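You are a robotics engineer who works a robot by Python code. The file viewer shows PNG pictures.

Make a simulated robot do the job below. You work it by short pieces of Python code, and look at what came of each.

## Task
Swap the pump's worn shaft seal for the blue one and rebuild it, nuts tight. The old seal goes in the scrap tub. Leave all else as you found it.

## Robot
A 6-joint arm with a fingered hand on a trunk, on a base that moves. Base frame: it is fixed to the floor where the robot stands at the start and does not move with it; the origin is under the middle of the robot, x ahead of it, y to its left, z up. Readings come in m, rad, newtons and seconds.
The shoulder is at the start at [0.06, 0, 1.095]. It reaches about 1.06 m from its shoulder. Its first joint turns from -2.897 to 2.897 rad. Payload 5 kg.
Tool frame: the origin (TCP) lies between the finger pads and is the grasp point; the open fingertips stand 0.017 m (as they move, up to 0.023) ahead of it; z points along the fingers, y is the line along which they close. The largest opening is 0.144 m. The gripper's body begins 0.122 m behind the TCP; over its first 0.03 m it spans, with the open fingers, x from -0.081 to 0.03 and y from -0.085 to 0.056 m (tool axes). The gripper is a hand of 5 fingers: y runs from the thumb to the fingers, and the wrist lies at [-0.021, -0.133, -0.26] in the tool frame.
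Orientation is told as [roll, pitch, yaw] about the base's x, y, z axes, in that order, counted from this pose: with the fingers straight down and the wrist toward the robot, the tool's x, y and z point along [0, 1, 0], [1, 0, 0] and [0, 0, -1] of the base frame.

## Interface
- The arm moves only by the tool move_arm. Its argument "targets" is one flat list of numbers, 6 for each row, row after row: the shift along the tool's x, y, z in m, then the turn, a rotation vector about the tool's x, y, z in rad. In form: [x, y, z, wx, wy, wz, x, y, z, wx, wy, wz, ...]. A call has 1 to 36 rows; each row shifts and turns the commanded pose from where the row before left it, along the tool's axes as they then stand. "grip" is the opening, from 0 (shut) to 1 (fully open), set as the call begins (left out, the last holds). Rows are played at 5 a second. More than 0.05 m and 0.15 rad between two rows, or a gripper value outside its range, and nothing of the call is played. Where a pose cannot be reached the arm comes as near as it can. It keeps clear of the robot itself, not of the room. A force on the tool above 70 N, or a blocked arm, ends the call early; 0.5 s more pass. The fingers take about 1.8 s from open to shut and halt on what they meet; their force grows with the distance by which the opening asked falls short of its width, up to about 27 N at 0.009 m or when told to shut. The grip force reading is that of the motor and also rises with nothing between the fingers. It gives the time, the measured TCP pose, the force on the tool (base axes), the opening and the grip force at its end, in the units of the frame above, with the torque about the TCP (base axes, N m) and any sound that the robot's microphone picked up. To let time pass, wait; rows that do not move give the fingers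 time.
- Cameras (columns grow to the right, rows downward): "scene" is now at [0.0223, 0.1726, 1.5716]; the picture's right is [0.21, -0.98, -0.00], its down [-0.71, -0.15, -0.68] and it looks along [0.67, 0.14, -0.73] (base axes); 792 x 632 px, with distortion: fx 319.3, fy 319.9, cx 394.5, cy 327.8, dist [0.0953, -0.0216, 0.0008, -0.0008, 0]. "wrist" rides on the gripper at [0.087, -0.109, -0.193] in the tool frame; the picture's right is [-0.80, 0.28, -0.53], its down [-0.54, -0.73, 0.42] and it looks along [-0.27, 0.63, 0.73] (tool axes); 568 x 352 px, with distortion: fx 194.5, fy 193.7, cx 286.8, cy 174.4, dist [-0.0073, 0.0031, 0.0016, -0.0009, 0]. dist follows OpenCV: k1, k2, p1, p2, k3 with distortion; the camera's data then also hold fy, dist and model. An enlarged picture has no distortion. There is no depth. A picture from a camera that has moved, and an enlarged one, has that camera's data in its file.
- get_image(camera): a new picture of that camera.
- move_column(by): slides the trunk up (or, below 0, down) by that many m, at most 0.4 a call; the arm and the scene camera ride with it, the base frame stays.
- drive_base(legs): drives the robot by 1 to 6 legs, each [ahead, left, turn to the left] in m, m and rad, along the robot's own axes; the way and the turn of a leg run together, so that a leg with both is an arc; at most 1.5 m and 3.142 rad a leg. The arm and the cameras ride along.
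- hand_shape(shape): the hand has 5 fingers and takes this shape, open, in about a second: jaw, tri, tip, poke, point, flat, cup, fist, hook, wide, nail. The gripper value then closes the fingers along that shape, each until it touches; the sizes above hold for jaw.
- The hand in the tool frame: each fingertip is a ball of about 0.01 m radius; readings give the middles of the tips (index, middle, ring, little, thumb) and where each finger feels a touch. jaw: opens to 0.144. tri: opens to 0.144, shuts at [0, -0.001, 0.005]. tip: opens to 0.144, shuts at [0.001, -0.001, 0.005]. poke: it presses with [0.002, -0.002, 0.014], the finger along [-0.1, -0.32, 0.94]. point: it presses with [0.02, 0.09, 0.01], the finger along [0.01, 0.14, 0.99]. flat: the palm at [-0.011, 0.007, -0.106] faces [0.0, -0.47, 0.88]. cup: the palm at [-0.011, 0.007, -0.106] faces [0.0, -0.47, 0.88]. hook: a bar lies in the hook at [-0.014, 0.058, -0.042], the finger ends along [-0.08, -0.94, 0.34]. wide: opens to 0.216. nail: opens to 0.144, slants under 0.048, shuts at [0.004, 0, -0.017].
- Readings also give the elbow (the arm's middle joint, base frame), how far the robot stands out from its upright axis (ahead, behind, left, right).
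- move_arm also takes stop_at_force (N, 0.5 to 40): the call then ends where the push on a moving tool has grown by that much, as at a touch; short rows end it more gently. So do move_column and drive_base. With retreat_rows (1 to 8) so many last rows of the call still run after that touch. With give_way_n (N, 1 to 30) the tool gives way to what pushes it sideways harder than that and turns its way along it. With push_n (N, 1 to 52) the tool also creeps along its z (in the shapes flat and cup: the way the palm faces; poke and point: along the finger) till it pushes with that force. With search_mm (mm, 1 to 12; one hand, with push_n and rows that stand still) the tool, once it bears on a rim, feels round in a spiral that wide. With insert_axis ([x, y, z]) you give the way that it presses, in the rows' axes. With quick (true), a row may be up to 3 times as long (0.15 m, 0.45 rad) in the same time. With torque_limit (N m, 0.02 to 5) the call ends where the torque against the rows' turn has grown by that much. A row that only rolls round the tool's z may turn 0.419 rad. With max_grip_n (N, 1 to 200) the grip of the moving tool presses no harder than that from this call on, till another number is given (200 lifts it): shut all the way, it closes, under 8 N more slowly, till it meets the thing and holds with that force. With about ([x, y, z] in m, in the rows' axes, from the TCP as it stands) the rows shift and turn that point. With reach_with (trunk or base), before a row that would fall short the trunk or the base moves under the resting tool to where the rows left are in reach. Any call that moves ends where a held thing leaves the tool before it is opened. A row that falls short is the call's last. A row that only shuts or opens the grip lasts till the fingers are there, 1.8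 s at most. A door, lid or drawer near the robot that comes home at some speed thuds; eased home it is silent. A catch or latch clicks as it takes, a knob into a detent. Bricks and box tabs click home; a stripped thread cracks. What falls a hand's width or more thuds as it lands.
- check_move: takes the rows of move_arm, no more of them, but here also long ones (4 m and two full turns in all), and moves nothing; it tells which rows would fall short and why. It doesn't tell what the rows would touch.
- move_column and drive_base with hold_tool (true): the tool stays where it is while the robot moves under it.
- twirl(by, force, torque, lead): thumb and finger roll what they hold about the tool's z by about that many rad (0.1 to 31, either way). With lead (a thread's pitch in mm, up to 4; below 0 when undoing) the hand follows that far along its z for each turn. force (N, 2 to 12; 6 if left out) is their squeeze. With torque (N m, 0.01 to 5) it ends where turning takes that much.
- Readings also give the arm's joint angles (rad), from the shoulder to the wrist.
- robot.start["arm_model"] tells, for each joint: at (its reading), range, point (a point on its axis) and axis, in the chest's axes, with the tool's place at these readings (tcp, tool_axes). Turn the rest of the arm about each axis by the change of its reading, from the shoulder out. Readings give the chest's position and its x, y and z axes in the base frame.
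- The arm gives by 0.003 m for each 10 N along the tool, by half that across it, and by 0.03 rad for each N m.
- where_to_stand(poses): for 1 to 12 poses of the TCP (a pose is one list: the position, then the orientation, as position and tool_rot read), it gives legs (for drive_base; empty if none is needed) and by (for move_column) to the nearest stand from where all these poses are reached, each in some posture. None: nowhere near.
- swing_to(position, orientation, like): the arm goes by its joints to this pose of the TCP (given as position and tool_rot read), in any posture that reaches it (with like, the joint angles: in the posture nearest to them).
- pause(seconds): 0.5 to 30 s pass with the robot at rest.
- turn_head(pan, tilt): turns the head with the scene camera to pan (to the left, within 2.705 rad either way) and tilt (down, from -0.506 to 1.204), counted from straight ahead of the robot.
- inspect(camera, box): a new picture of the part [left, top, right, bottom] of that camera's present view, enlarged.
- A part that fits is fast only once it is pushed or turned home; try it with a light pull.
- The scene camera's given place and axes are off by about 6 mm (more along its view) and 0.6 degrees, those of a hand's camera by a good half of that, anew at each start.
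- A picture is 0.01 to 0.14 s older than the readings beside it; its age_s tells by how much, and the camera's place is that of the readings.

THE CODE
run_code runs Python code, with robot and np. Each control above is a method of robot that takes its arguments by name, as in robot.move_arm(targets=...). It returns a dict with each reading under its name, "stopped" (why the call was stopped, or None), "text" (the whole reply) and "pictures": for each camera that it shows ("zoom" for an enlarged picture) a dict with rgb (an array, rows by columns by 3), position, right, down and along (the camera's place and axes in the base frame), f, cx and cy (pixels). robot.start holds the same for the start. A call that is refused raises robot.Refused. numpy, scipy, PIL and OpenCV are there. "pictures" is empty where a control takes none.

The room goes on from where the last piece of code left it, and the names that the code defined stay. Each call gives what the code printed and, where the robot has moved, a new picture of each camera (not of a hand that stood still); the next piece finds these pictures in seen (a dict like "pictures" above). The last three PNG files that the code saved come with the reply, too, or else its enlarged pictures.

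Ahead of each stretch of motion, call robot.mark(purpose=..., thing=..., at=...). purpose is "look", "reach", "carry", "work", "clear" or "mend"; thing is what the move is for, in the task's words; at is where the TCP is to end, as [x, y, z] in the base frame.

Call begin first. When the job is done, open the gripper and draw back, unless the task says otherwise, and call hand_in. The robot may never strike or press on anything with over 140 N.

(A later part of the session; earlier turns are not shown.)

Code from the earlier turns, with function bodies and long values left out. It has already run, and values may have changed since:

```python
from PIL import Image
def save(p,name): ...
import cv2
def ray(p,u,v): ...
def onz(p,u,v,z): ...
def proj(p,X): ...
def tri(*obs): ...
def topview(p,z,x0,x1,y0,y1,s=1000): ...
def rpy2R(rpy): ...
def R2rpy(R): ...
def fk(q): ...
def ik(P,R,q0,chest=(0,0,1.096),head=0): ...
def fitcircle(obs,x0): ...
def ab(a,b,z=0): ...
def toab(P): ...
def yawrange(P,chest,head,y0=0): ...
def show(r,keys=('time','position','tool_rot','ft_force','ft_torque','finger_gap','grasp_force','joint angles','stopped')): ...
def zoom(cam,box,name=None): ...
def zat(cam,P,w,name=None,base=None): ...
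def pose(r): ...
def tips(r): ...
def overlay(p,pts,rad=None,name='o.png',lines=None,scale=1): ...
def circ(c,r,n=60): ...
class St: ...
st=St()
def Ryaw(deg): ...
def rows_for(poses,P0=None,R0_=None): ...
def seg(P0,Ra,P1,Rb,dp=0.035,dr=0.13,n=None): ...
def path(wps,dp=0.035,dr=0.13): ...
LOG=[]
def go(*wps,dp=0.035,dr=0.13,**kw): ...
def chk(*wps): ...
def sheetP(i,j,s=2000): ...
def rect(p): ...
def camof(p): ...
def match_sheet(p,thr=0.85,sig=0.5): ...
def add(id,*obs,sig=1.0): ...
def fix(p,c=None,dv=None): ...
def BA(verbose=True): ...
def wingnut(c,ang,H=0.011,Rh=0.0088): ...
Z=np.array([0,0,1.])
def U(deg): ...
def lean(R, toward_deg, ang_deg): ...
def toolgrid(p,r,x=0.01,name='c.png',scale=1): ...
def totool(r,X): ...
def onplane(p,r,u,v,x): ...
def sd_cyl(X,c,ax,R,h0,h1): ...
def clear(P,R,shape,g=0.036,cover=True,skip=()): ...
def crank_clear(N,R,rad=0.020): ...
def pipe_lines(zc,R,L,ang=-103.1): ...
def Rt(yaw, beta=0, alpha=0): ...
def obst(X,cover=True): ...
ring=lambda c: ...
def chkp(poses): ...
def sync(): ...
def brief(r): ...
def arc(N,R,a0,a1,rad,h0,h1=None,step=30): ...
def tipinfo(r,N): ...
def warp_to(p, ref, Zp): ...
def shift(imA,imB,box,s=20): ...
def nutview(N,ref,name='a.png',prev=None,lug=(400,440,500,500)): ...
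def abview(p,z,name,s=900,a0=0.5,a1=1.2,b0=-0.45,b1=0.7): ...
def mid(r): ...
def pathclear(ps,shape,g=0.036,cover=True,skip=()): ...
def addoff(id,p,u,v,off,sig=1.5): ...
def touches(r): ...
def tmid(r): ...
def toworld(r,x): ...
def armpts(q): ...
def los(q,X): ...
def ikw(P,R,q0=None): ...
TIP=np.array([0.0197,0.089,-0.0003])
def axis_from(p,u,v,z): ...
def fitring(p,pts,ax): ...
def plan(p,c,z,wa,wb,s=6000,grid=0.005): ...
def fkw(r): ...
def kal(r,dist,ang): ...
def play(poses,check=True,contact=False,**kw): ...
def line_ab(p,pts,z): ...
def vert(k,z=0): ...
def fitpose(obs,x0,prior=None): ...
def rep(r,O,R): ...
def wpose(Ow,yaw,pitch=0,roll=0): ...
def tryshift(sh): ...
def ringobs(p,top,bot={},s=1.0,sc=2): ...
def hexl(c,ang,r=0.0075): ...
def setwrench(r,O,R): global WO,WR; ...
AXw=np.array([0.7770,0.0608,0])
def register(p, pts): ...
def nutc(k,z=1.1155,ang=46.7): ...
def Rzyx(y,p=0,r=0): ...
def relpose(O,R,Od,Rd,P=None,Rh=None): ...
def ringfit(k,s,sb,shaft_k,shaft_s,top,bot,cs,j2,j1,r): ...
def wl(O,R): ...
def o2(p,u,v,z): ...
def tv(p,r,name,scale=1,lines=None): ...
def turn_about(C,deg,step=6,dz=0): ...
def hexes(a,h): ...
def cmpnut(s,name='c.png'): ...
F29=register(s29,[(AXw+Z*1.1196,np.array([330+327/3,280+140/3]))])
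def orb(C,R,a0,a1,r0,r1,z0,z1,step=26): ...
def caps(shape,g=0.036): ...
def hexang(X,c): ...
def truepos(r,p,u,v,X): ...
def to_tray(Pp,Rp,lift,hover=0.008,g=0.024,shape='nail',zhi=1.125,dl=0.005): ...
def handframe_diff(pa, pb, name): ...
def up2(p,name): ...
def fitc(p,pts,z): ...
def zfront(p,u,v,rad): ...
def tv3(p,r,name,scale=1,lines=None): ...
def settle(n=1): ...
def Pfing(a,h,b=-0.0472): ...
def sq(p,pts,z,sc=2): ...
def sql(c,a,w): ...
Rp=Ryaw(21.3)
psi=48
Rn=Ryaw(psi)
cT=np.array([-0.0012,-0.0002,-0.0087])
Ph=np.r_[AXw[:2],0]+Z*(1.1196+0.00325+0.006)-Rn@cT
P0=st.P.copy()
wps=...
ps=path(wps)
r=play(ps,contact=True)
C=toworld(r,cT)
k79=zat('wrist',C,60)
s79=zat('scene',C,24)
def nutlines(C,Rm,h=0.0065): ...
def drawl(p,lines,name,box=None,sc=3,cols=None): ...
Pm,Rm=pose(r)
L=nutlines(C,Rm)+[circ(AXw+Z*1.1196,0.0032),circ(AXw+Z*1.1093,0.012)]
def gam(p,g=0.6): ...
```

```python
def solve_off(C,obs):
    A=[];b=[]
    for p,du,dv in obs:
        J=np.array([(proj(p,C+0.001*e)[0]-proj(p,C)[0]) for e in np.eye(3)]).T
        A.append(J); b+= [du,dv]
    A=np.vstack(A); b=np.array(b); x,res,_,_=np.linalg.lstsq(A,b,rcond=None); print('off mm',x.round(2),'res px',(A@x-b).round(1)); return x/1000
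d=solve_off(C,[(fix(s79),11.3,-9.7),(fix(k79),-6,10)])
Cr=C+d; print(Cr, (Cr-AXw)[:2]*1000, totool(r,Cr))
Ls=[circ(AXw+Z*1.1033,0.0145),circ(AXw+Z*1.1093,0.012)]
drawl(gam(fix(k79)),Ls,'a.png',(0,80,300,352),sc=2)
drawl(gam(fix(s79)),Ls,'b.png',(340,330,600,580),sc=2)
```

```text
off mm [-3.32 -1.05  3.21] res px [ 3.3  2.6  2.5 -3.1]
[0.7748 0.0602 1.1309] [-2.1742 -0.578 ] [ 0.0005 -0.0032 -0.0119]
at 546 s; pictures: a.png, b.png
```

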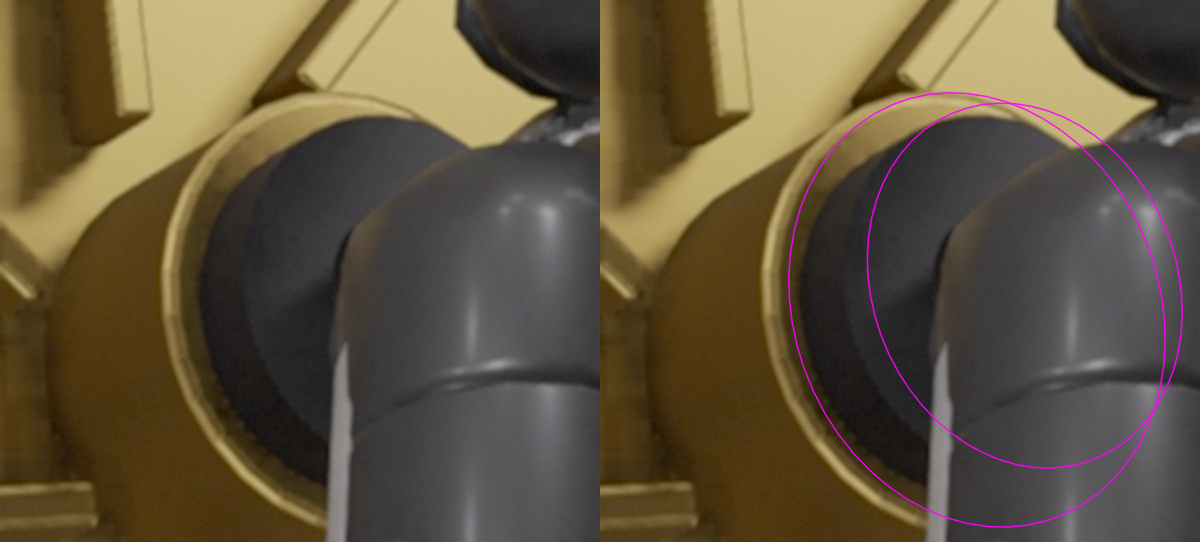

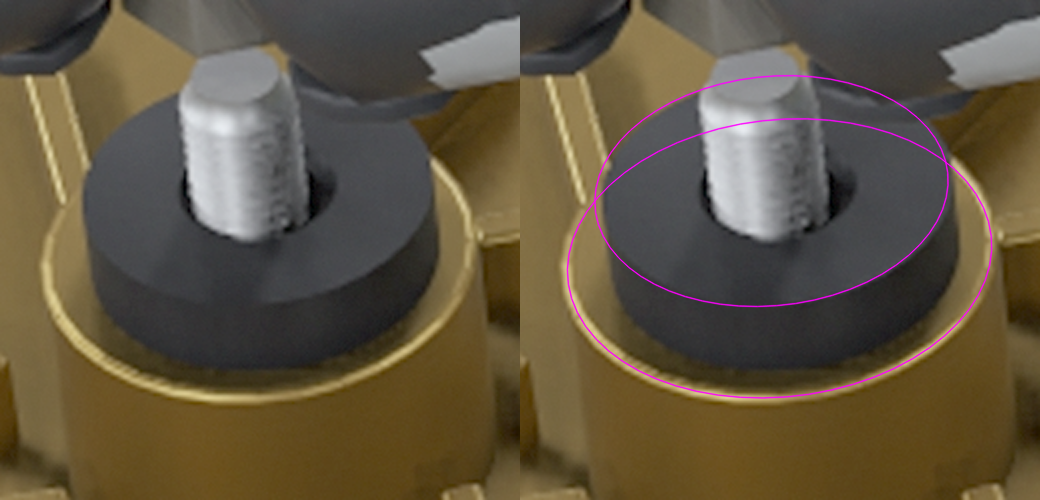

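```python
d=solve_off(C,[(fix(s79),11.3,-9.7),(fix(k79),-6+11.5,10-3)])
Cr=C+d; print(Cr, (Cr-AXw)[:2]*1000)
for nm,p in (('s',fix(s79)),('w',fix(k79))):
    print(nm,np.array([(proj(p,C+0.001*e)[0]-proj(p,C)[0]) for e in np.eye(3)]).T.round(1))
# nut in the tool from the wrist picture alone with z fixed
J=np.array([(proj(fix(k79),C+0.001*e)[0]-proj(fix(k79),C)[0]) for e in Rm.T]).T; print(J.round(1), np.linalg.solve(J[:,:2],[-6,10]))
```

```text
off mm [-1.23 -1.28  2.12] res px [-0.4 -0.3 -0.3  0.4]
[0.7769 0.06   1.1298] [-0.0857 -0.8013]
s [[-2.9 -6.9 -0.7]
 [-4.2  2.3 -5.8]]
w [[ 6.2 -2.7  4.4]
 [-1.8 -7.7 -2.2]]
[[-6.4  2.2 -4.4]
 [-3.9 -6.9  2.2]] [ 0.37  -1.663]
at 546 s; pictures: none, as the robot has not moved
```

```python
P1=st.P+np.array([0.0,0.0008,-0.003])
r=go((P1,Rn,0.003),(P1-Z*0.0115,Rn,0.0018),contact=True,stop_at_force=2.5); brief(r); print(st.P,st.err,r['fingertips'])
s80=zat('scene',AXw+Z*1.122,24)
Pm,Rm=pose(r)
Cs=np.r_[AXw[:2],1.1155+0.00485-0.00325]
drawl(gam(fix(s80)),nutlines(Cs,Rm)+[circ(AXw+Z*1.1033,0.0145)],'b.png',(300,200,560,520),sc=2)
```

```text
t 548.4 P [0.7781, 0.0613, 1.1111] rot [-0.2  0.1 47.7] F [0.4, -0.8, 0.7] T [0.0, -0.02, 0.02] gap 0.0048 gf 5.8 stop stopped in row 8: the force on the tool changed by as much as was asked; the commanded pose now lies on the row's line, as far along as the tool got ['touch: [[-0.0017, 0.0058, -0.0066], -, -, -, [-0.0026, -0.007, -0.0067]]', "stopped in row 8: the force on the tool changed by as much as was asked; the commanded pose now lies on the row's line, as far along as the tool got"]
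[0.7762 0.0626 1.1111] [ 0.0019 -0.0013  0.    ] [[0.0049, 0.0131, -0.0149], [-0.0121, -0.003, -0.0829], [-0.0348, -0.0059, -0.0933], [-0.0519, -0.0069, -0.0998], [0.0024, -0.0153, -0.0167]]
at 549 s; pictures: scene, wrist, b.png
```

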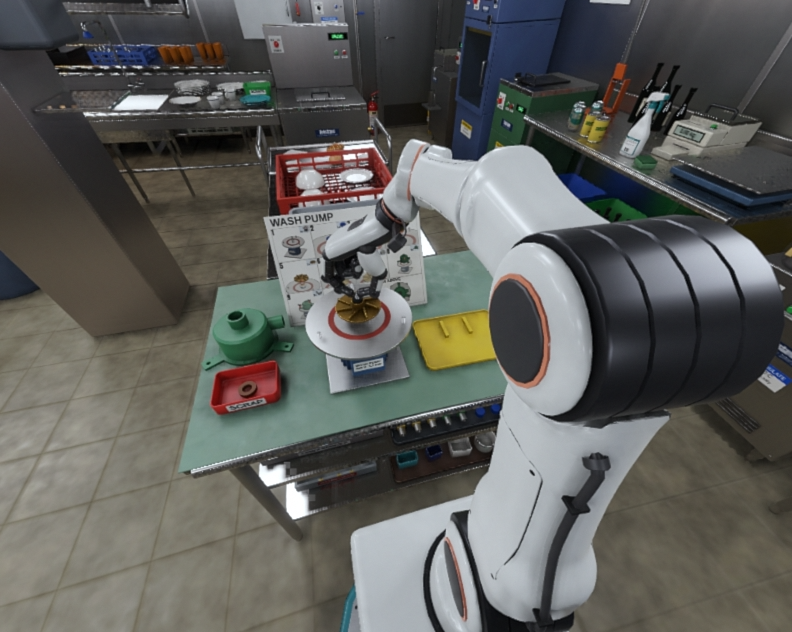

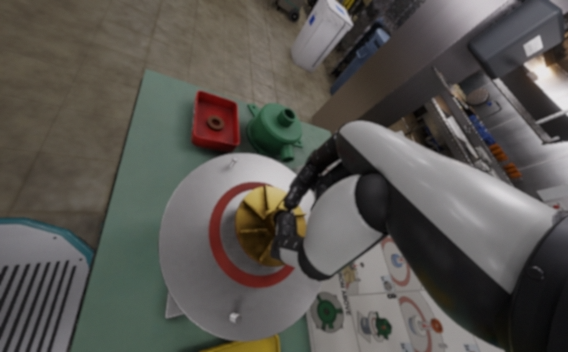

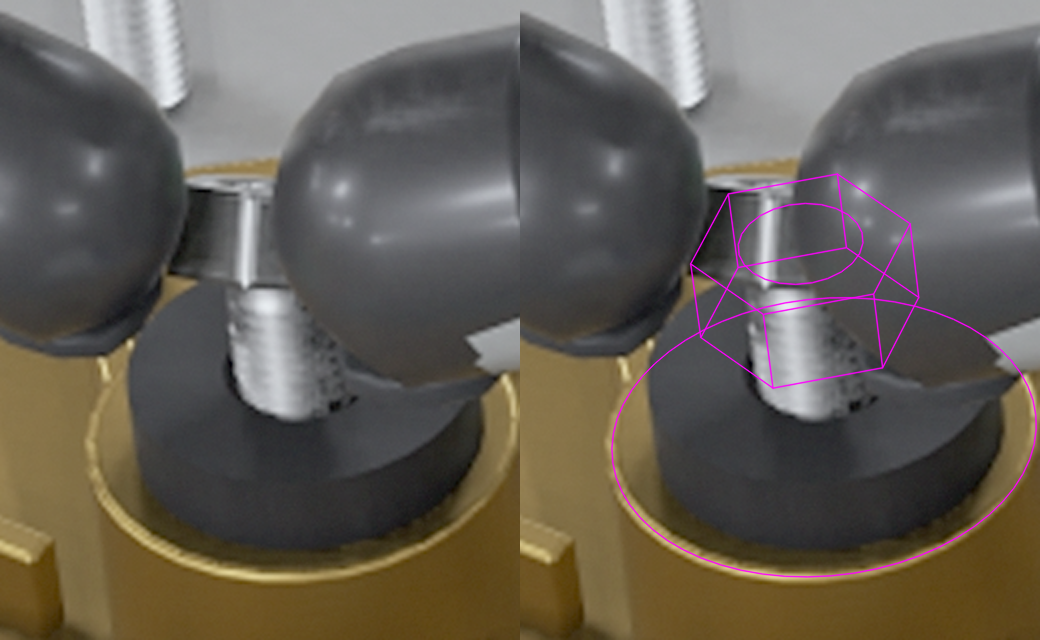

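```python
P1=st.P+Rn@np.array([0.0024,-0.0003,-0.0007])
r=go((P1,Rn,0.0009),contact=True); brief(r); print(st.P,st.err,r['fingertips'])
s81=zat('scene',AXw+Z*1.122,24)
Pm,Rm=pose(r); print('pinch axis rel', Rm.T@(toworld(r,np.array([-0.002,-0.0006,-0.0067]))-np.r_[AXw[:2],Pm[2]])*1000)
drawl(gam(fix(s81)),nutlines(Cs,Rm)+[circ(AXw+Z*1.1033,0.0145)],'b.png',(300,200,560,520),sc=2)
```

```text
t 549.7 P [0.7756, 0.0646, 1.1119] rot [-0.2  0.1 47.7] F [0.8, -1.2, -0.5] T [0.02, 0.05, 0.03] gap 0.0047 gf 6.1 stop None ['touch: [[-0.0009, 0.0064, -0.0078], -, -, -, [-0.0025, -0.0073, -0.0072]]']
[0.7743 0.0639 1.1118] [0.0013 0.0007 0.0001] [[0.0055, 0.0112, -0.015], [-0.0121, -0.003, -0.0829], [-0.0348, -0.0059, -0.0933], [-0.0519, -0.0069, -0.0998], [0.0024, -0.0153, -0.0167]]
pinch axis rel [ 1.5939  1.2665 -6.7145]
at 550 s; pictures: scene, wrist, b.png
```

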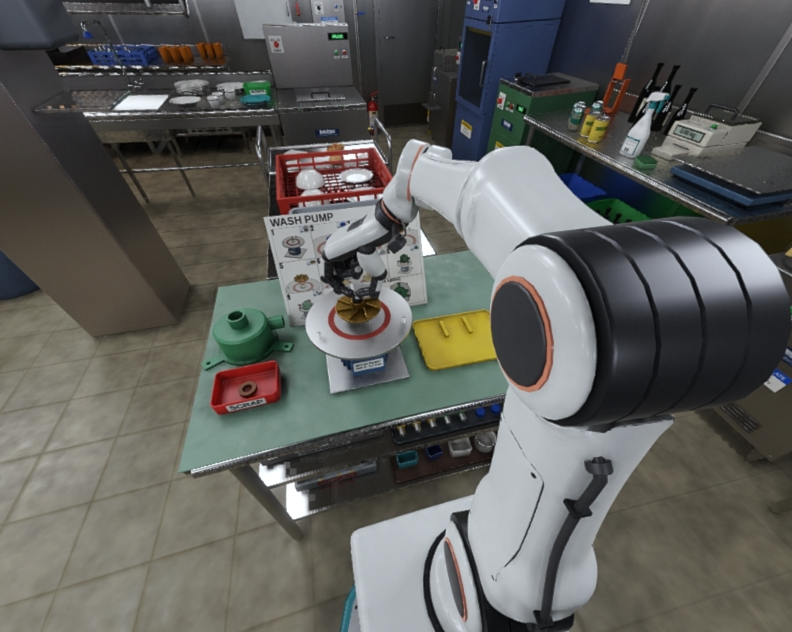

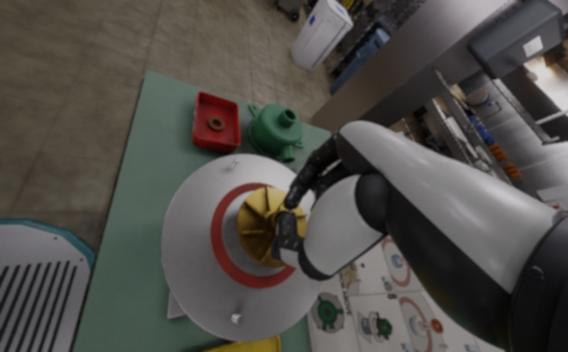

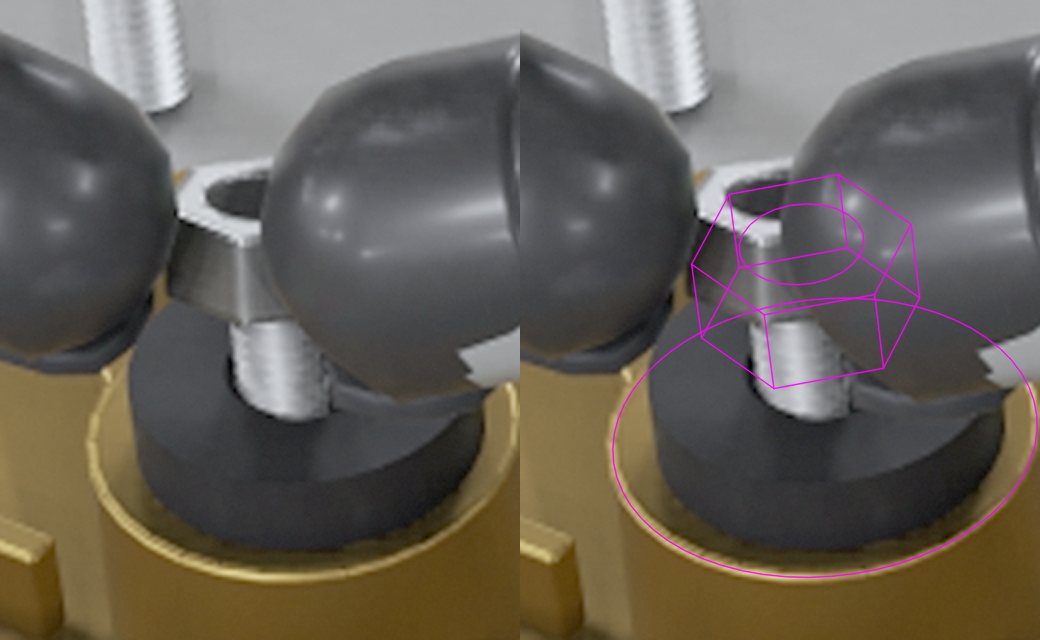

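```python
P1=st.P+Rn@np.array([-0.0002,-0.0004,0.0055])
r=go((P1,Rn,0.0014),contact=True,stop_at_force=3.5); brief(r); print(st.P,st.err,r['fingertips'])
s82=zat('scene',AXw+Z*1.122,24)
Pm,Rm=pose(r); print('pinch axis rel', Rm.T@(toworld(r,np.array([-0.002,-0.0006,-0.0067]))-np.r_[AXw[:2],Pm[2]])*1000)
drawl(gam(fix(s82)),nutlines(Cs,Rm)+[circ(AXw+Z*1.1033,0.0145)],'b.png',(300,200,560,520),sc=2)
```

```text
t 551.1 P [0.7749, 0.0637, 1.1107] rot [-0.2  0.1 47.7] F [1.3, 0.2, -0.5] T [0.01, 0.0, 0.02] gap 0.0045 gf 5.8 stop stopped in row 4: the force on the tool changed by as much as was asked; the commanded pose now lies on the row's line, as far along as the tool got ['touch: [[-0.001, 0.0062, -0.0073], -, -, -, [-0.0016, -0.0067, -0.0069]]', "stopped in row 4: the force on the tool changed by as much as was asked; the commanded pose now lies on the row's line, as far along as the tool got"]
[0.7742 0.0638 1.1107] [ 0.0007 -0.0001  0.    ] [[0.0055, 0.0112, -0.015], [-0.0121, -0.003, -0.0829], [-0.0348, -0.0059, -0.0933], [-0.0519, -0.0069, -0.0998], [0.0024, -0.0153, -0.0167]]
pinch axis rel [ 1.5053  0.1298 -6.712 ]
at 551 s; pictures: scene, wrist, b.png
```

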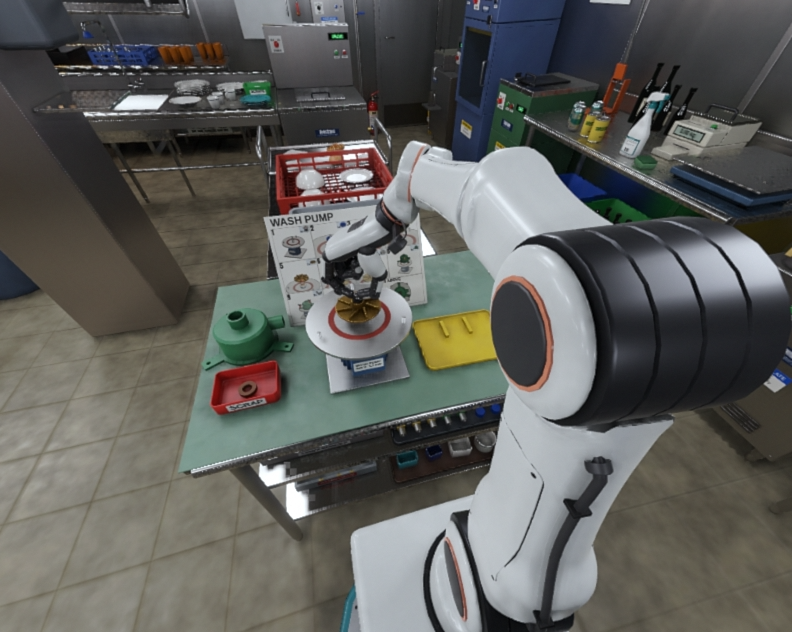

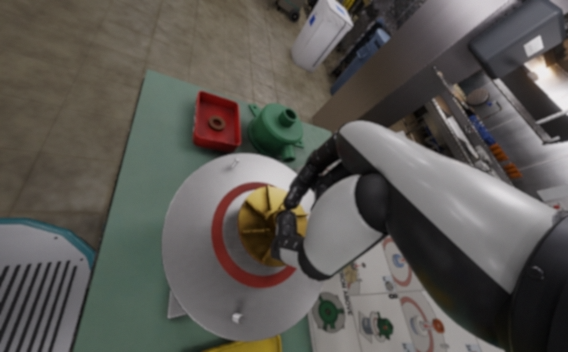

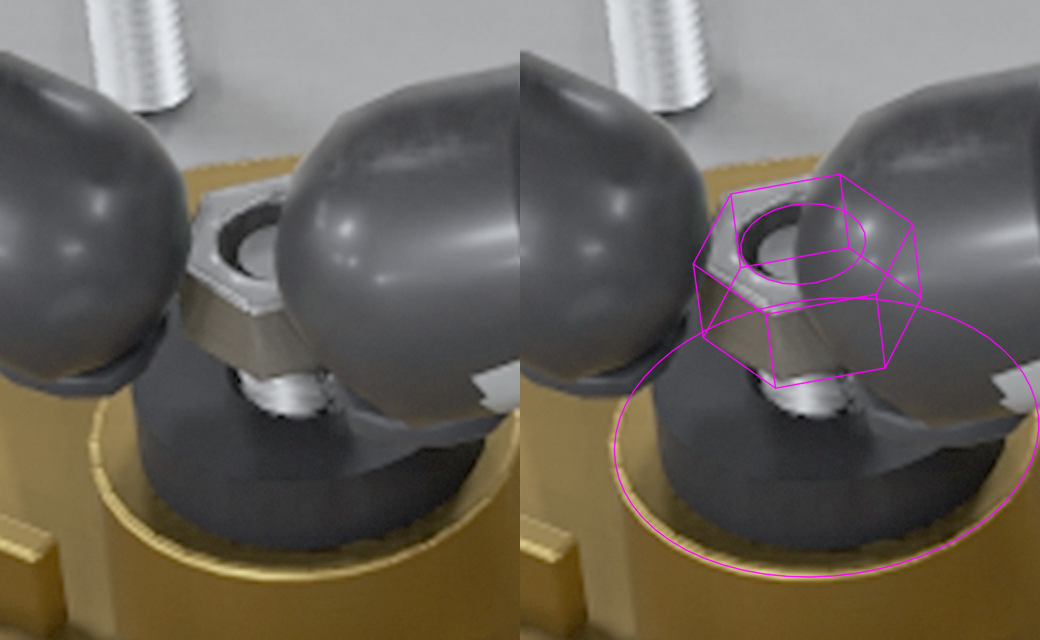

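```python
robot.mark(purpose='work',thing='start the impeller nut on its thread',at=[0.778,0.062,1.1095])
cR=st.R.T@(np.r_[AXw[:2],st.P[2]]-st.P); print(cR)
ps=[]
for k in range(1,13):
    R=Ryaw(48-8*k); f=min(1,k/4)
    c=cR*(1-f)+f*np.array([-0.0022,-0.0005,0])
    ps.append((np.r_[AXw[:2],st.P[2]-0.0008*f-0.00125*8*k/360]-R@c,R))
r=play(ps,contact=True,torque_limit=0.3); brief(r); print(st.P,st.err,r['fingertips'])
k83=zat('wrist',AXw+Z*1.12,60,'a.png')
```

```text
[-0.0041 -0.0004  0.    ]
t 553.8 P [0.7809, 0.0621, 1.1109] rot [  0.1  -0.5 -48.4] F [-2.7, -0.3, 2.4] T [-0.03, 0.02, -0.05] gap 0.0049 gf 6.2 stop None ['touch: [[-0.0021, 0.0062, -0.0071], -, -, -, [-0.0003, -0.0088, -0.0065]]']
[0.779  0.0619 1.1095] [0.0019 0.0002 0.0014] [[0.0047, 0.0129, -0.0153], [-0.0121, -0.003, -0.0829], [-0.0348, -0.0059, -0.0933], [-0.0519, -0.0069, -0.0998], [0.0024, -0.0153, -0.0167]]
at 554 s; pictures: scene, wrist, a.png
```

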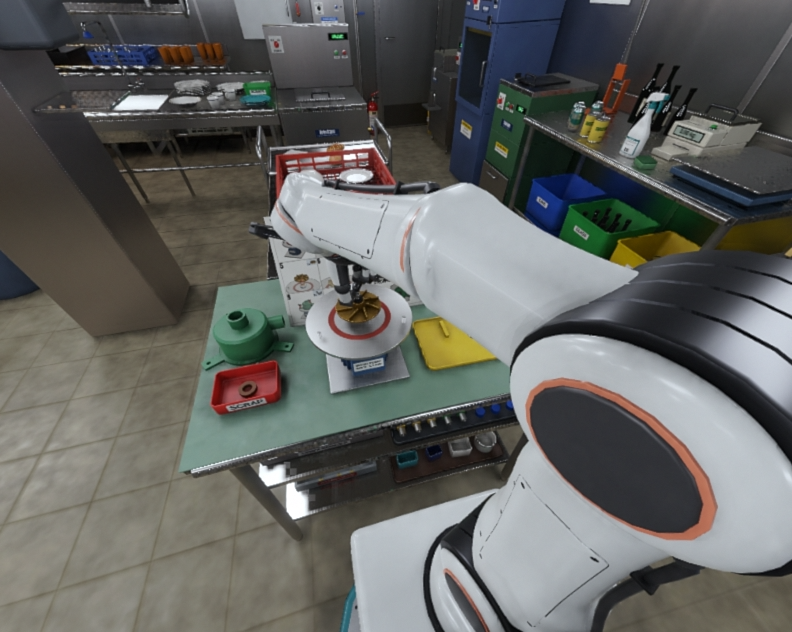

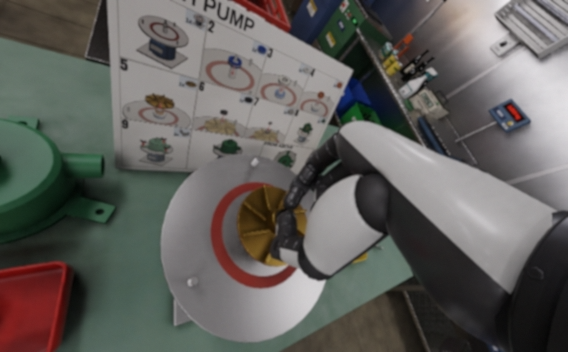

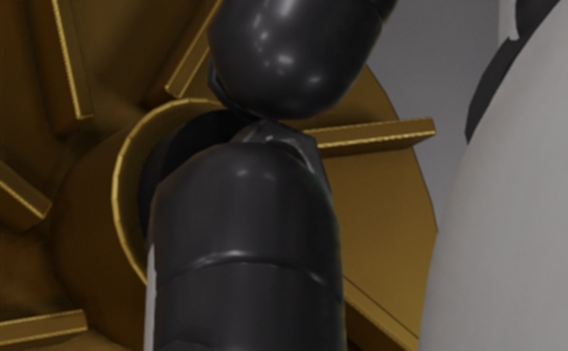

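```python
Rc=Ryaw(50)
a0=200
Pst=orb(AXw,Rc,a0+1,a0,0.02,0.02,1.15,1.15)[0][0]
robot.mark(purpose='reach',thing='impeller nut, to run it down with a fingertip',at=[float(x) for x in Pst-Z*0.027])
P0=st.P.copy(); R0=st.R.copy()
ps=[(P0,R0)]*2+path([(P0+Z*0.018,R0,0.009),(Pst,Rc,0.03)])
r=play(ps,grip=0.024/0.144,contact=True); brief(r)
r=robot.hand_shape(shape='point'); st.r=r; brief(r); print(r['fingertips'])
s83=zat('scene',AXw+Z*1.122,24); _=cmpnut(s83)
```

```text
t 559.1 P [0.7167, -0.0275, 1.1492] rot [-0.5 -0.1 50. ] F [0.1, -0.4, 0.2] T [0.07, 0.0, 0.0] gap 0.0245 gf 0.1 stop None []
t 560.7 P [0.7172, -0.0291, 1.1495] rot [-0.3  0.1 49.7] F [-0.3, -0.2, -0.2] T [-0.02, 0.03, -0.02] gap 0.0 gf 0.0 stop None []
[[0.0193, 0.0948, -0.0035], [-0.0134, -0.0123, -0.0739], [-0.0347, -0.0147, -0.083], [-0.0527, -0.0145, -0.0886], [0.0258, 0.0461, -0.0392]]
hub [ 2.3423 -2.128 ] 0.98915064
at 561 s; pictures: scene, wrist, c.png
```

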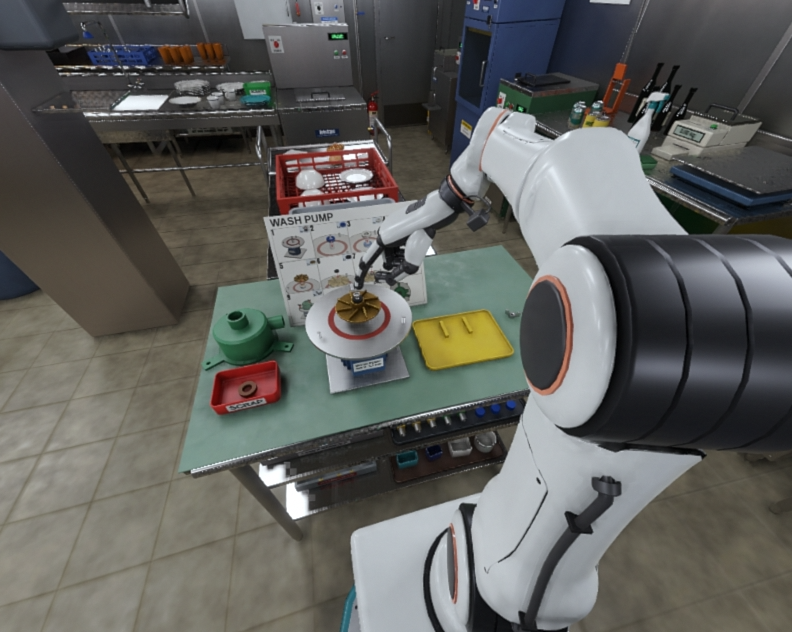

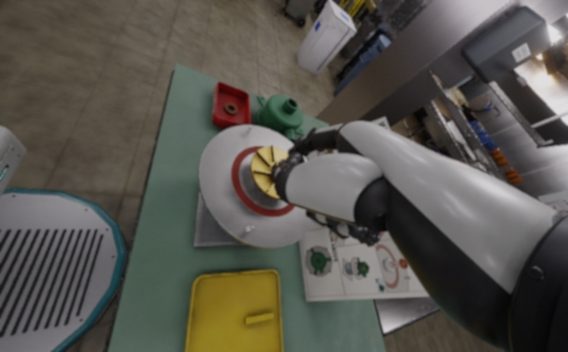

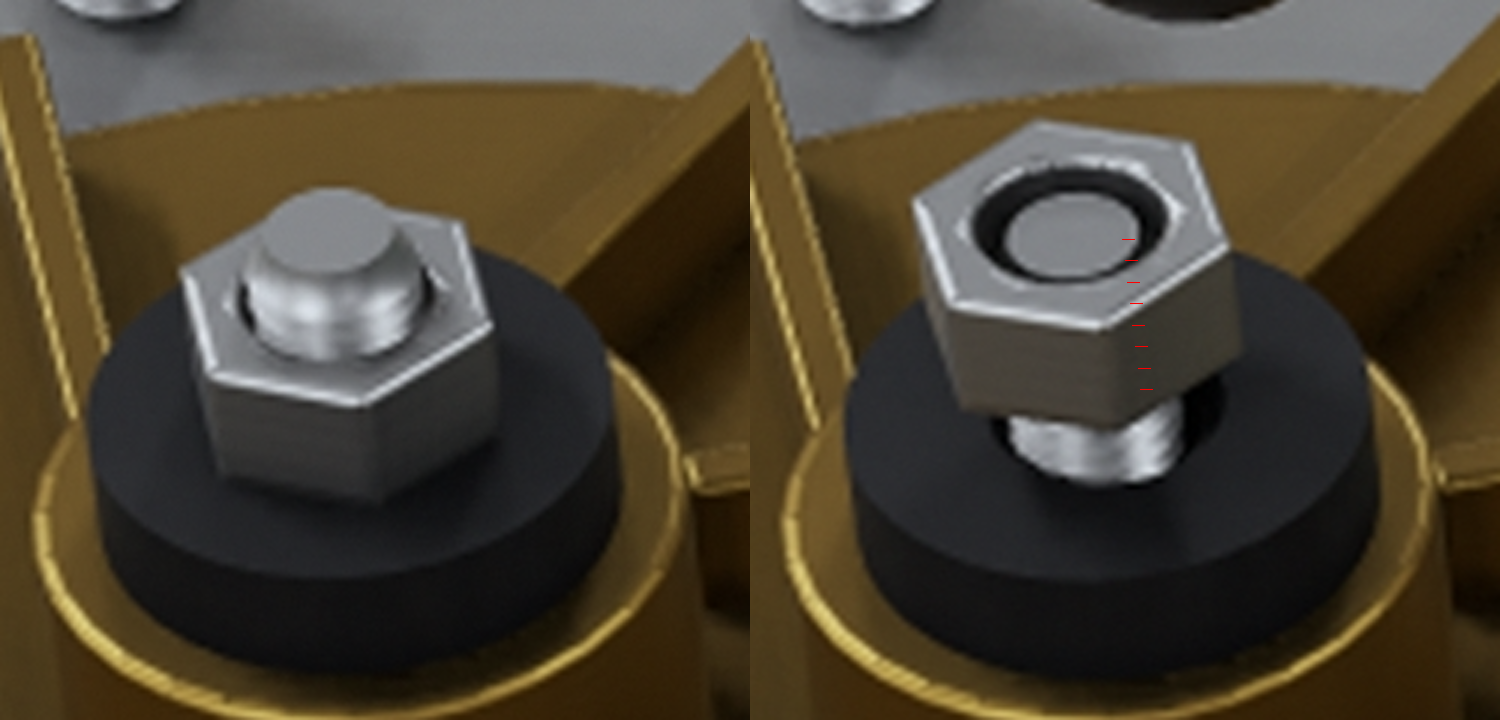

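```python
prev=None
for i,q in enumerate(LOG):
    if q.get('shape')=='point':
        if prev is None or i-prev>1: print('---')
        print(i,q['time'],q['fingertips'][0],q['finger_gap'],q['position'],q['ft_force'])
        prev=i
print(TIP)
```

```text
---
1 9.7 [0.0204, 0.0892, -0.0003] 0.1364 [0.6197, -0.0665, 1.1466] [0.1, 0.1, 1.0]
2 11.1 [0.0204, 0.0892, -0.0003] 0.1364 [0.6021, -0.0464, 1.0889] [-0.6, 0.0, 0.0]
3 13.4 [0.0181, 0.0894, -0.0011] 0.0 [0.6188, -0.0563, 1.0731] [-1.7, -0.7, -0.7]
4 16.9 [0.0175, 0.0867, 0.0009] 0.1365 [0.606, -0.051, 1.0743] [-1.6, 0.2, 0.2]
5 25.2 [0.0201, 0.0883, -0.0001] 0.1365 [0.6069, -0.0479, 1.0789] [1.0, 0.5, -1.0]
6 28.3 [0.0222, 0.0872, -0.0001] 0.0 [0.613, -0.0209, 1.0796] [3.0, 2.1, -0.1]
7 29.7 [0.0177, 0.0862, 0.0007] 0.1363 [0.6042, -0.0327, 1.0758] [-1.3, 3.7, 0.9]
8 31.2 [0.0206, 0.0887, 0.0] 0.1363 [0.6117, -0.051, 1.0762] [-1.0, 0.7, -0.3]
9 35.3 [0.0206, 0.0887, 0.0] 0.1363 [0.6099, -0.0507, 1.0794] [-0.5, 0.0, 0.7]
10 37.8 [0.0206, 0.0887, 0.0] 0.1363 [0.6366, -0.0443, 1.0796] [0.2, -0.9, 0.3]
11 38.8 [0.0206, 0.0887, 0.0] 0.1363 [0.6301, -0.0495, 1.1276] [-0.5, 0.1, 0.1]
---
20 63.5 [0.0189, 0.089, -0.0004] 0.1364 [0.7387, 0.2565, 1.093] [0.5, 0.6, -0.1]
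21 66.8 [0.0178, 0.0876, -0.0002] 0.1364 [0.7075, 0.2591, 1.0726] [0.0, 2.1, -0.1]
22 74.5 [0.0213, 0.0921, -0.002] 0.0 [0.7363, 0.237, 1.0765] [-1.4, -1.4, 0.6]
23 80.0 [0.0188, 0.0882, -0.0006] 0.1365 [0.7068, 0.2572, 1.0791] [0.0, 0.3, 0.6]
24 83.8 [0.02, 0.0891, 0.0] 0.0 [0.7228, 0.2672, 1.078] [-0.7, 1.2, 0.5]
25 85.1 [0.0195, 0.0889, 0.0004] 0.0 [0.7163, 0.2681, 1.1293] [0.5, -0.1, 0.5]
---
34 109.6 [0.0191, 0.0893, -0.0002] 0.1366 [0.8505, -0.0607, 1.0913] [0.2, -1.4, -0.1]
35 112.5 [0.0174, 0.0881, 0.0013] 0.1366 [0.8752, -0.0719, 1.0724] [-1.7, -2.3, -0.2]
36 120.4 [0.0208, 0.091, -0.0011] 0.0 [0.8529, -0.0449, 1.0749] [1.0, 2.5, 1.0]
37 128.5 [0.0193, 0.0887, -0.0003] 0.1362 [0.8703, -0.0725, 1.0764] [0.0, 0.2, -0.1]
38 129.7 [0.0193, 0.0887, -0.0003] 0.1362 [0.8709, -0.0751, 1.1284] [-0.1, 0.2, -0.8]
---
100 297.4 [0.0204, 0.0886, 0.0003] 0.0002 [0.7494, -0.0046, 1.1301] [-0.2, 0.2, 0.1]
101 301.6 [0.0204, 0.0886, 0.0003] 0.0002 [0.7337, -0.006, 1.1184] [0.5, 0.6, 0.8]
102 305.0 [0.0211, 0.0919, -0.0014] 0.0002 [0.7332, -0.0086, 1.1179] [1.1, 1.6, 0.4]
103 308.7 [0.0178, 0.092, -0.0023] 0.0002 [0.7344, -0.0086, 1.1199] [2.5, 2.8, 3.0]
104 313.8 [0.0188, 0.0923, -0.0013] 0.0002 [0.7438, -0.0041, 1.1177] [0.3, 0.5, 1.2]
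105 318.1 [0.019, 0.0891, 0.0009] 0.0002 [0.742, -0.0031, 1.1204] [-1.1, 0.5, -0.5]
106 322.3 [0.0195, 0.0886, 0.0007] 0.1364 [0.7421, -0.0033, 1.1192] [-0.7, -0.5, -0.5]
107 324.2 [0.0195, 0.0886, 0.0007] 0.1364 [0.7806, 0.0628, 1.1423] [0.7, -1.1, 0.1]
[ 0.0197  0.089  -0.0003]
at 561 s; pictures: none, as the robot has not moved
```

```python
robot.mark(purpose='work',thing='run the impeller nut down its thread',at=[0.735,-0.02,1.119])
ps=orb(AXw,Rc,200,170,0.02,0.02,1.15,1.123,step=15)+orb(AXw,Rc,170,80,0.02,0.0105,1.123,1.1203,step=30)+orb(AXw,Rc,80,80-1395,0.0105,0.0105,1.1203,1.1193,step=45)
print(len(ps))
r=play(ps,contact=True); brief(r); print(r['fingertips'][0])
s84=zat('scene',AXw+Z*1.122,24); _=cmpnut(s84)
```

```text
36
t 568.4 P [0.7306, -0.0108, 1.1213] rot [ 0.1 -0.9 49.8] F [-0.6, 2.5, 3.5] T [0.34, -0.17, 0.18] gap 0.0 gf 0.0 stop None ['touch: [[0.0163, 0.088, 0.0035], -, -, -, -]']
[0.0222, 0.0891, -0.0007]
hub [ 2.1821 -1.363 ] 0.9364994
at 568 s; pictures: scene, wrist, c.png
```

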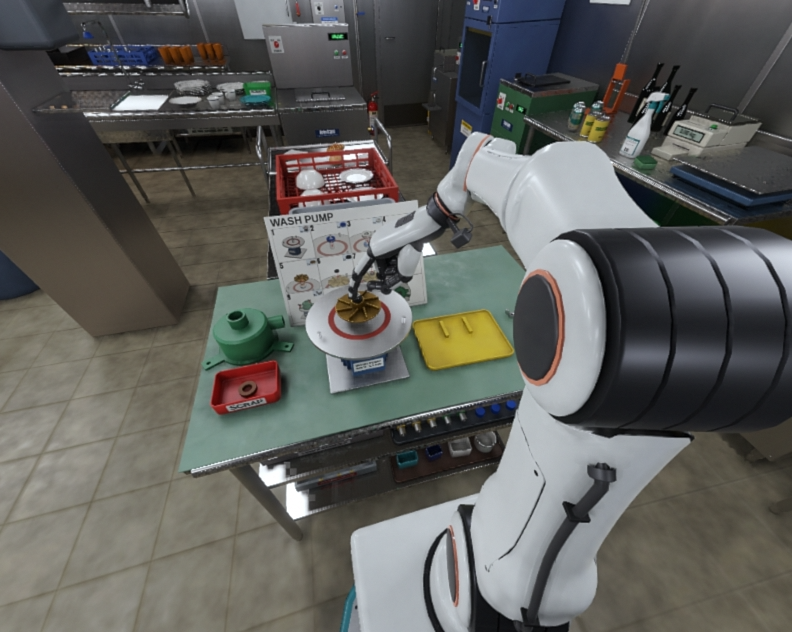

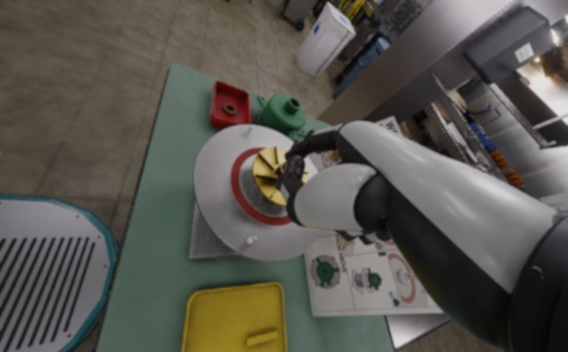

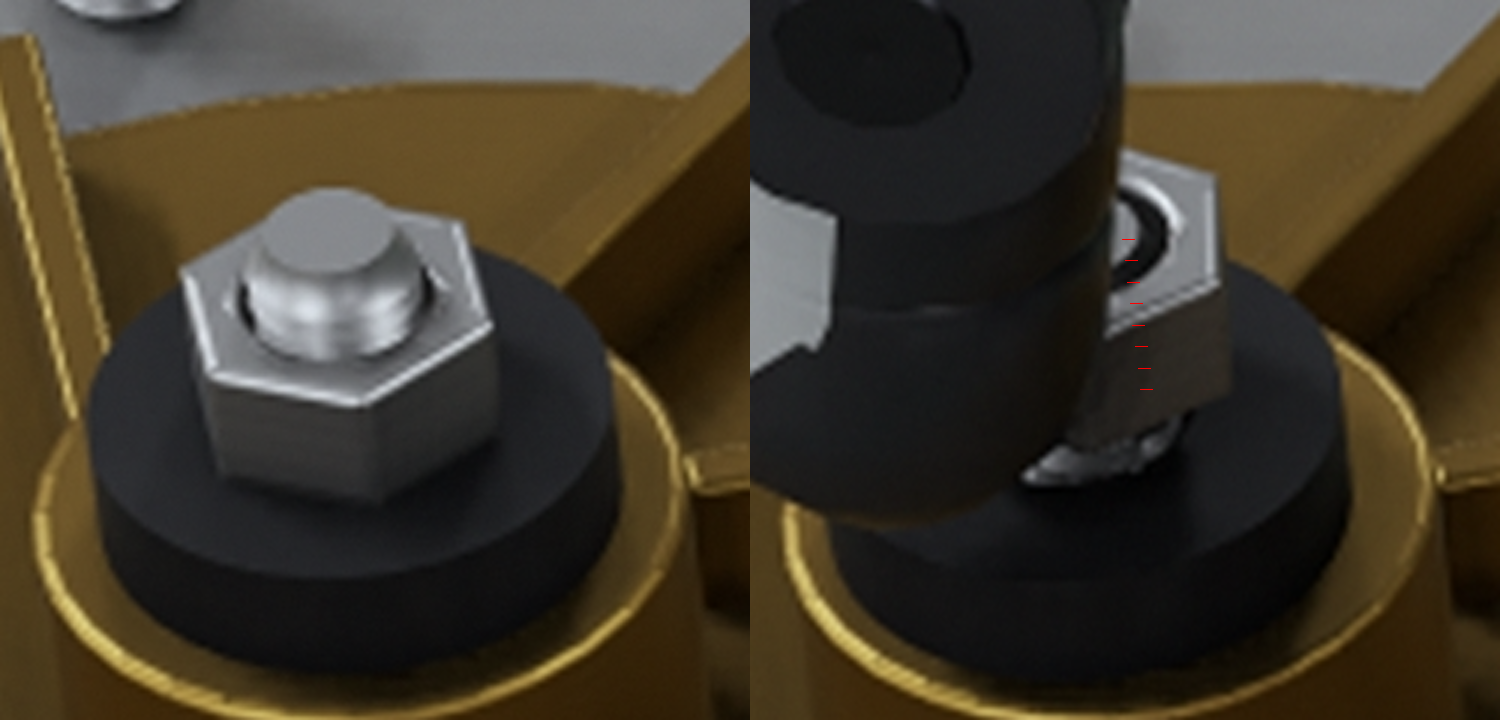

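```python
ps=orb(AXw,Rc,125,35,0.0105,0.0105,1.1193,1.1183,step=45)+orb(AXw,Rc,35,35-1495,0.0105,0.0102,1.1183,1.1180,step=45)
print(len(ps))
r=play(ps,contact=True); brief(r); print(r['fingertips'][0])
s85=zat('scene',AXw+Z*1.122,24); _=cmpnut(s85)
```

```text
36
t 576.1 P [0.7396, -0.0329, 1.1206] rot [-0.3 -0.2 50.6] F [-14.0, -20.3, 3.3] T [0.2, -0.1, 0.55] gap 0.1364 gf 0.1 stop None ['touch: [[0.0288, 0.0895, 0.0024], -, -, -, -]']
[0.0244, 0.0802, 0.0016]
hub [ 4.1869 -2.4623] 0.96484196
at 576 s; pictures: scene, wrist, c.png
```

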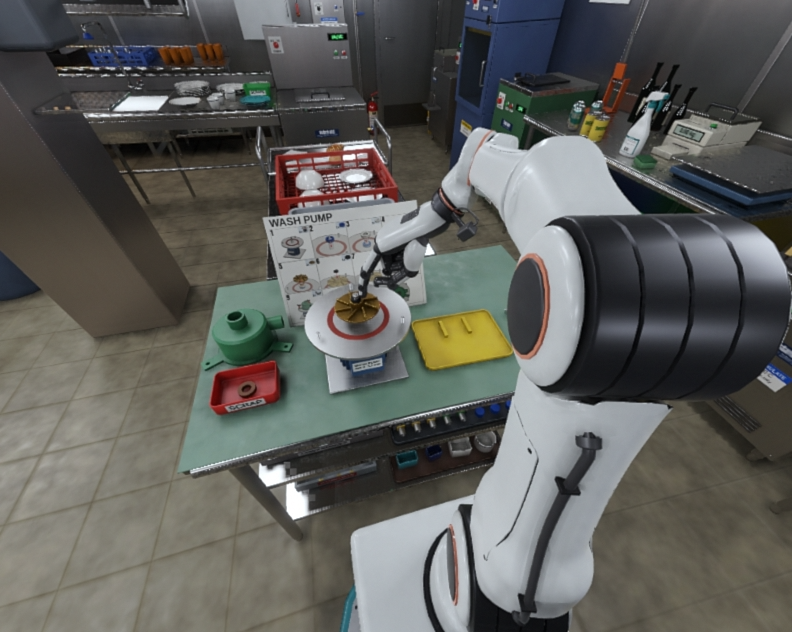

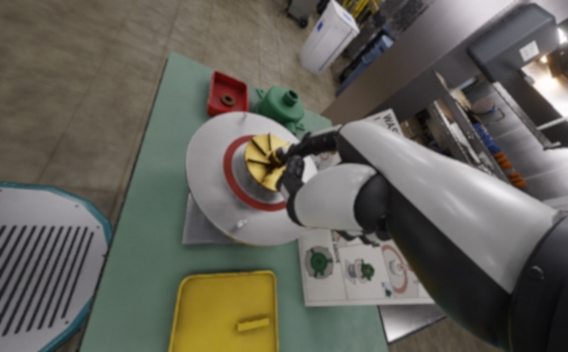

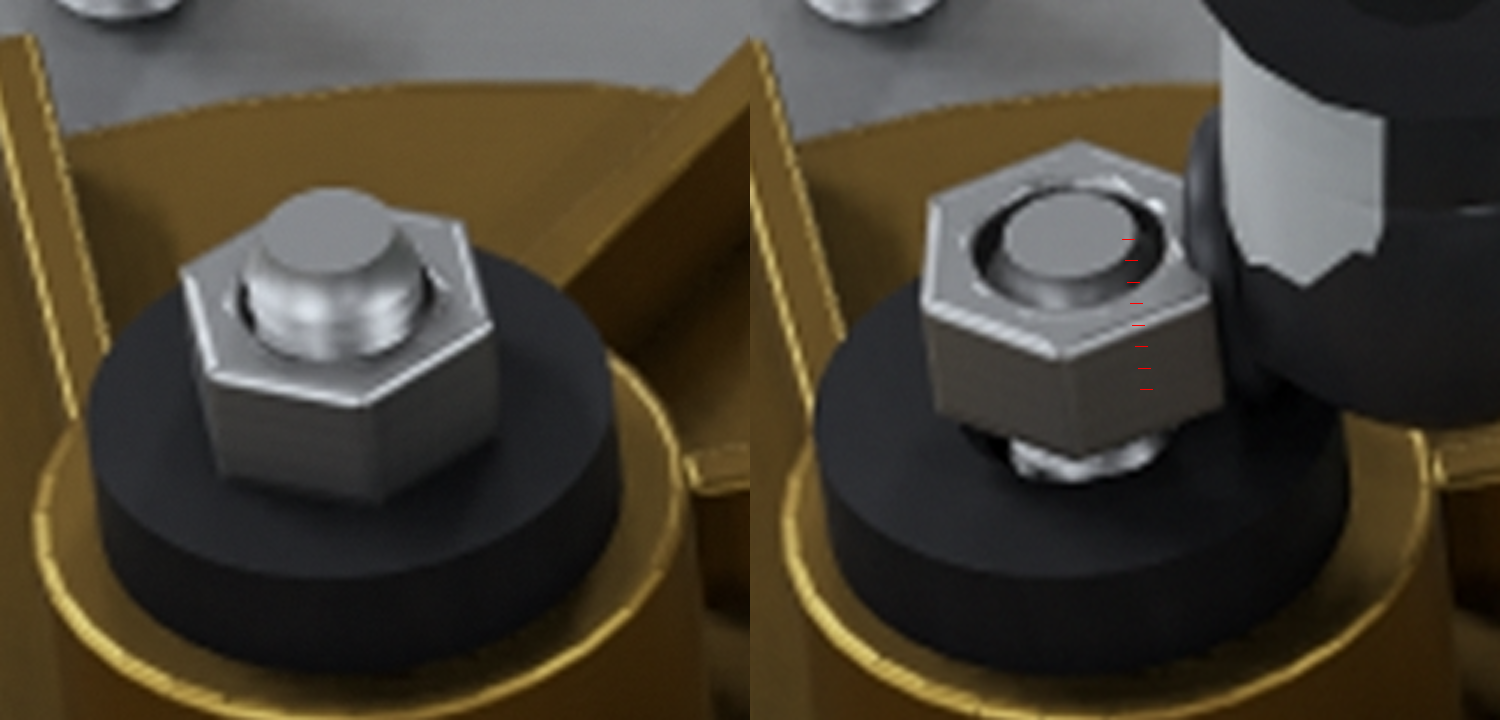

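```python
X=toworld(r,np.array(r['fingertips'][0])); print((X-AXw)[:2]*1000,X[2])
import inspect as _i
```

```text
[ 41.6236 -65.7005] 1.1194750645448406
at 576 s; pictures: none, as the robot has not moved
```

```python
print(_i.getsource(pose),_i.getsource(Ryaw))
R0=np.array([[0,1,0],[1,0,0],[0,0,-1.]])
print(np.abs(Ryaw(50)-Rc).max(), np.abs(st.R-Rc).max())
X=toworld(r,np.array(r['fingertips'][0])); print((X-AXw)[:2]*1000,X[2]); st.err=pose(r)[0]-st.P; print(st.P,st.err)
def nutfit(pts,h):
    # pts: corners in the right half of c.png
    X=np.array([onz(F29,330+(u-750)/3,250+v/3,1.1155+h) for u,v in pts]); 
    return X
pts=[(1080,140),(930,196),(922,302),(1058,357),(1208,298)]
for h in (0.003,0.0033,0.0036):
    X=nutfit(pts,h); c=(X[0]+X[3])/2*0.5+(X[1]+X[4])/2*0.5
    print(h,((c-AXw)*1000)[:2].round(2),hexang(X,c)%60)
X=nutfit([(180+750,272),(213+750,377),(362+750,403),(493+750,327),(462+750,222)],0); c=(X[0]+X[3])/4+(X[1]+X[4])/4; print('ref',((c-AXw)*1000)[:2].round(2),hexang(X,c)%60)
```

```text
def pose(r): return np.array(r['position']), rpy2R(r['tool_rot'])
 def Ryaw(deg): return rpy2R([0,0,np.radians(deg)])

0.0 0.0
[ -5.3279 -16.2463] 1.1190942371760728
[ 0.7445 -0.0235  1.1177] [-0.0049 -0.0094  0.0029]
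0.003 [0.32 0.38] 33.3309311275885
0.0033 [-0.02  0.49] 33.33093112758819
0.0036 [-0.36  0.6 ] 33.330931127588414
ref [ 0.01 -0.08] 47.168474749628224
at 576 s; pictures: none, as the robot has not moved
```

```python
robot.mark(purpose='work',thing='run the impeller nut down its thread',at=[0.748,-0.024,1.1185])
ps=orb(AXw,Rc,-60,-70,0.015,0.015,1.1185,1.1185)+orb(AXw,Rc,-100,-108,0.017,0.017,1.119,1.119)+orb(AXw,Rc,-108,-168,0.017,0.0136,1.119,1.119,step=30)+orb(AXw,Rc,-168,-1100,0.0136,0.0132,1.119,1.1186,step=30)
print(len(ps))
r=play(ps,contact=True); brief(r); print(r['fingertips'][0])
X=toworld(r,np.array(r['fingertips'][0])); print((X-AXw)[:2]*1000,X[2])
s86=zat('scene',AXw+Z*1.122,24); _=cmpnut(s86)
```

```text
36
t 584.0 P [0.7413, -0.0356, 1.1204] rot [-0.2  0.2 51.5] F [-21.5, -22.5, 2.7] T [0.23, -0.11, 1.17] gap 0.0 gf 0.1 stop None ['touch: [[0.0308, 0.0897, 0.002], -, -, -, -]']
[0.0265, 0.0813, 0.0021]
[ -5.7603 -16.312 ] 1.1179766197427923
hub [ 3.7749 -2.0602] 0.970008
at 584 s; pictures: scene, wrist, c.png
```

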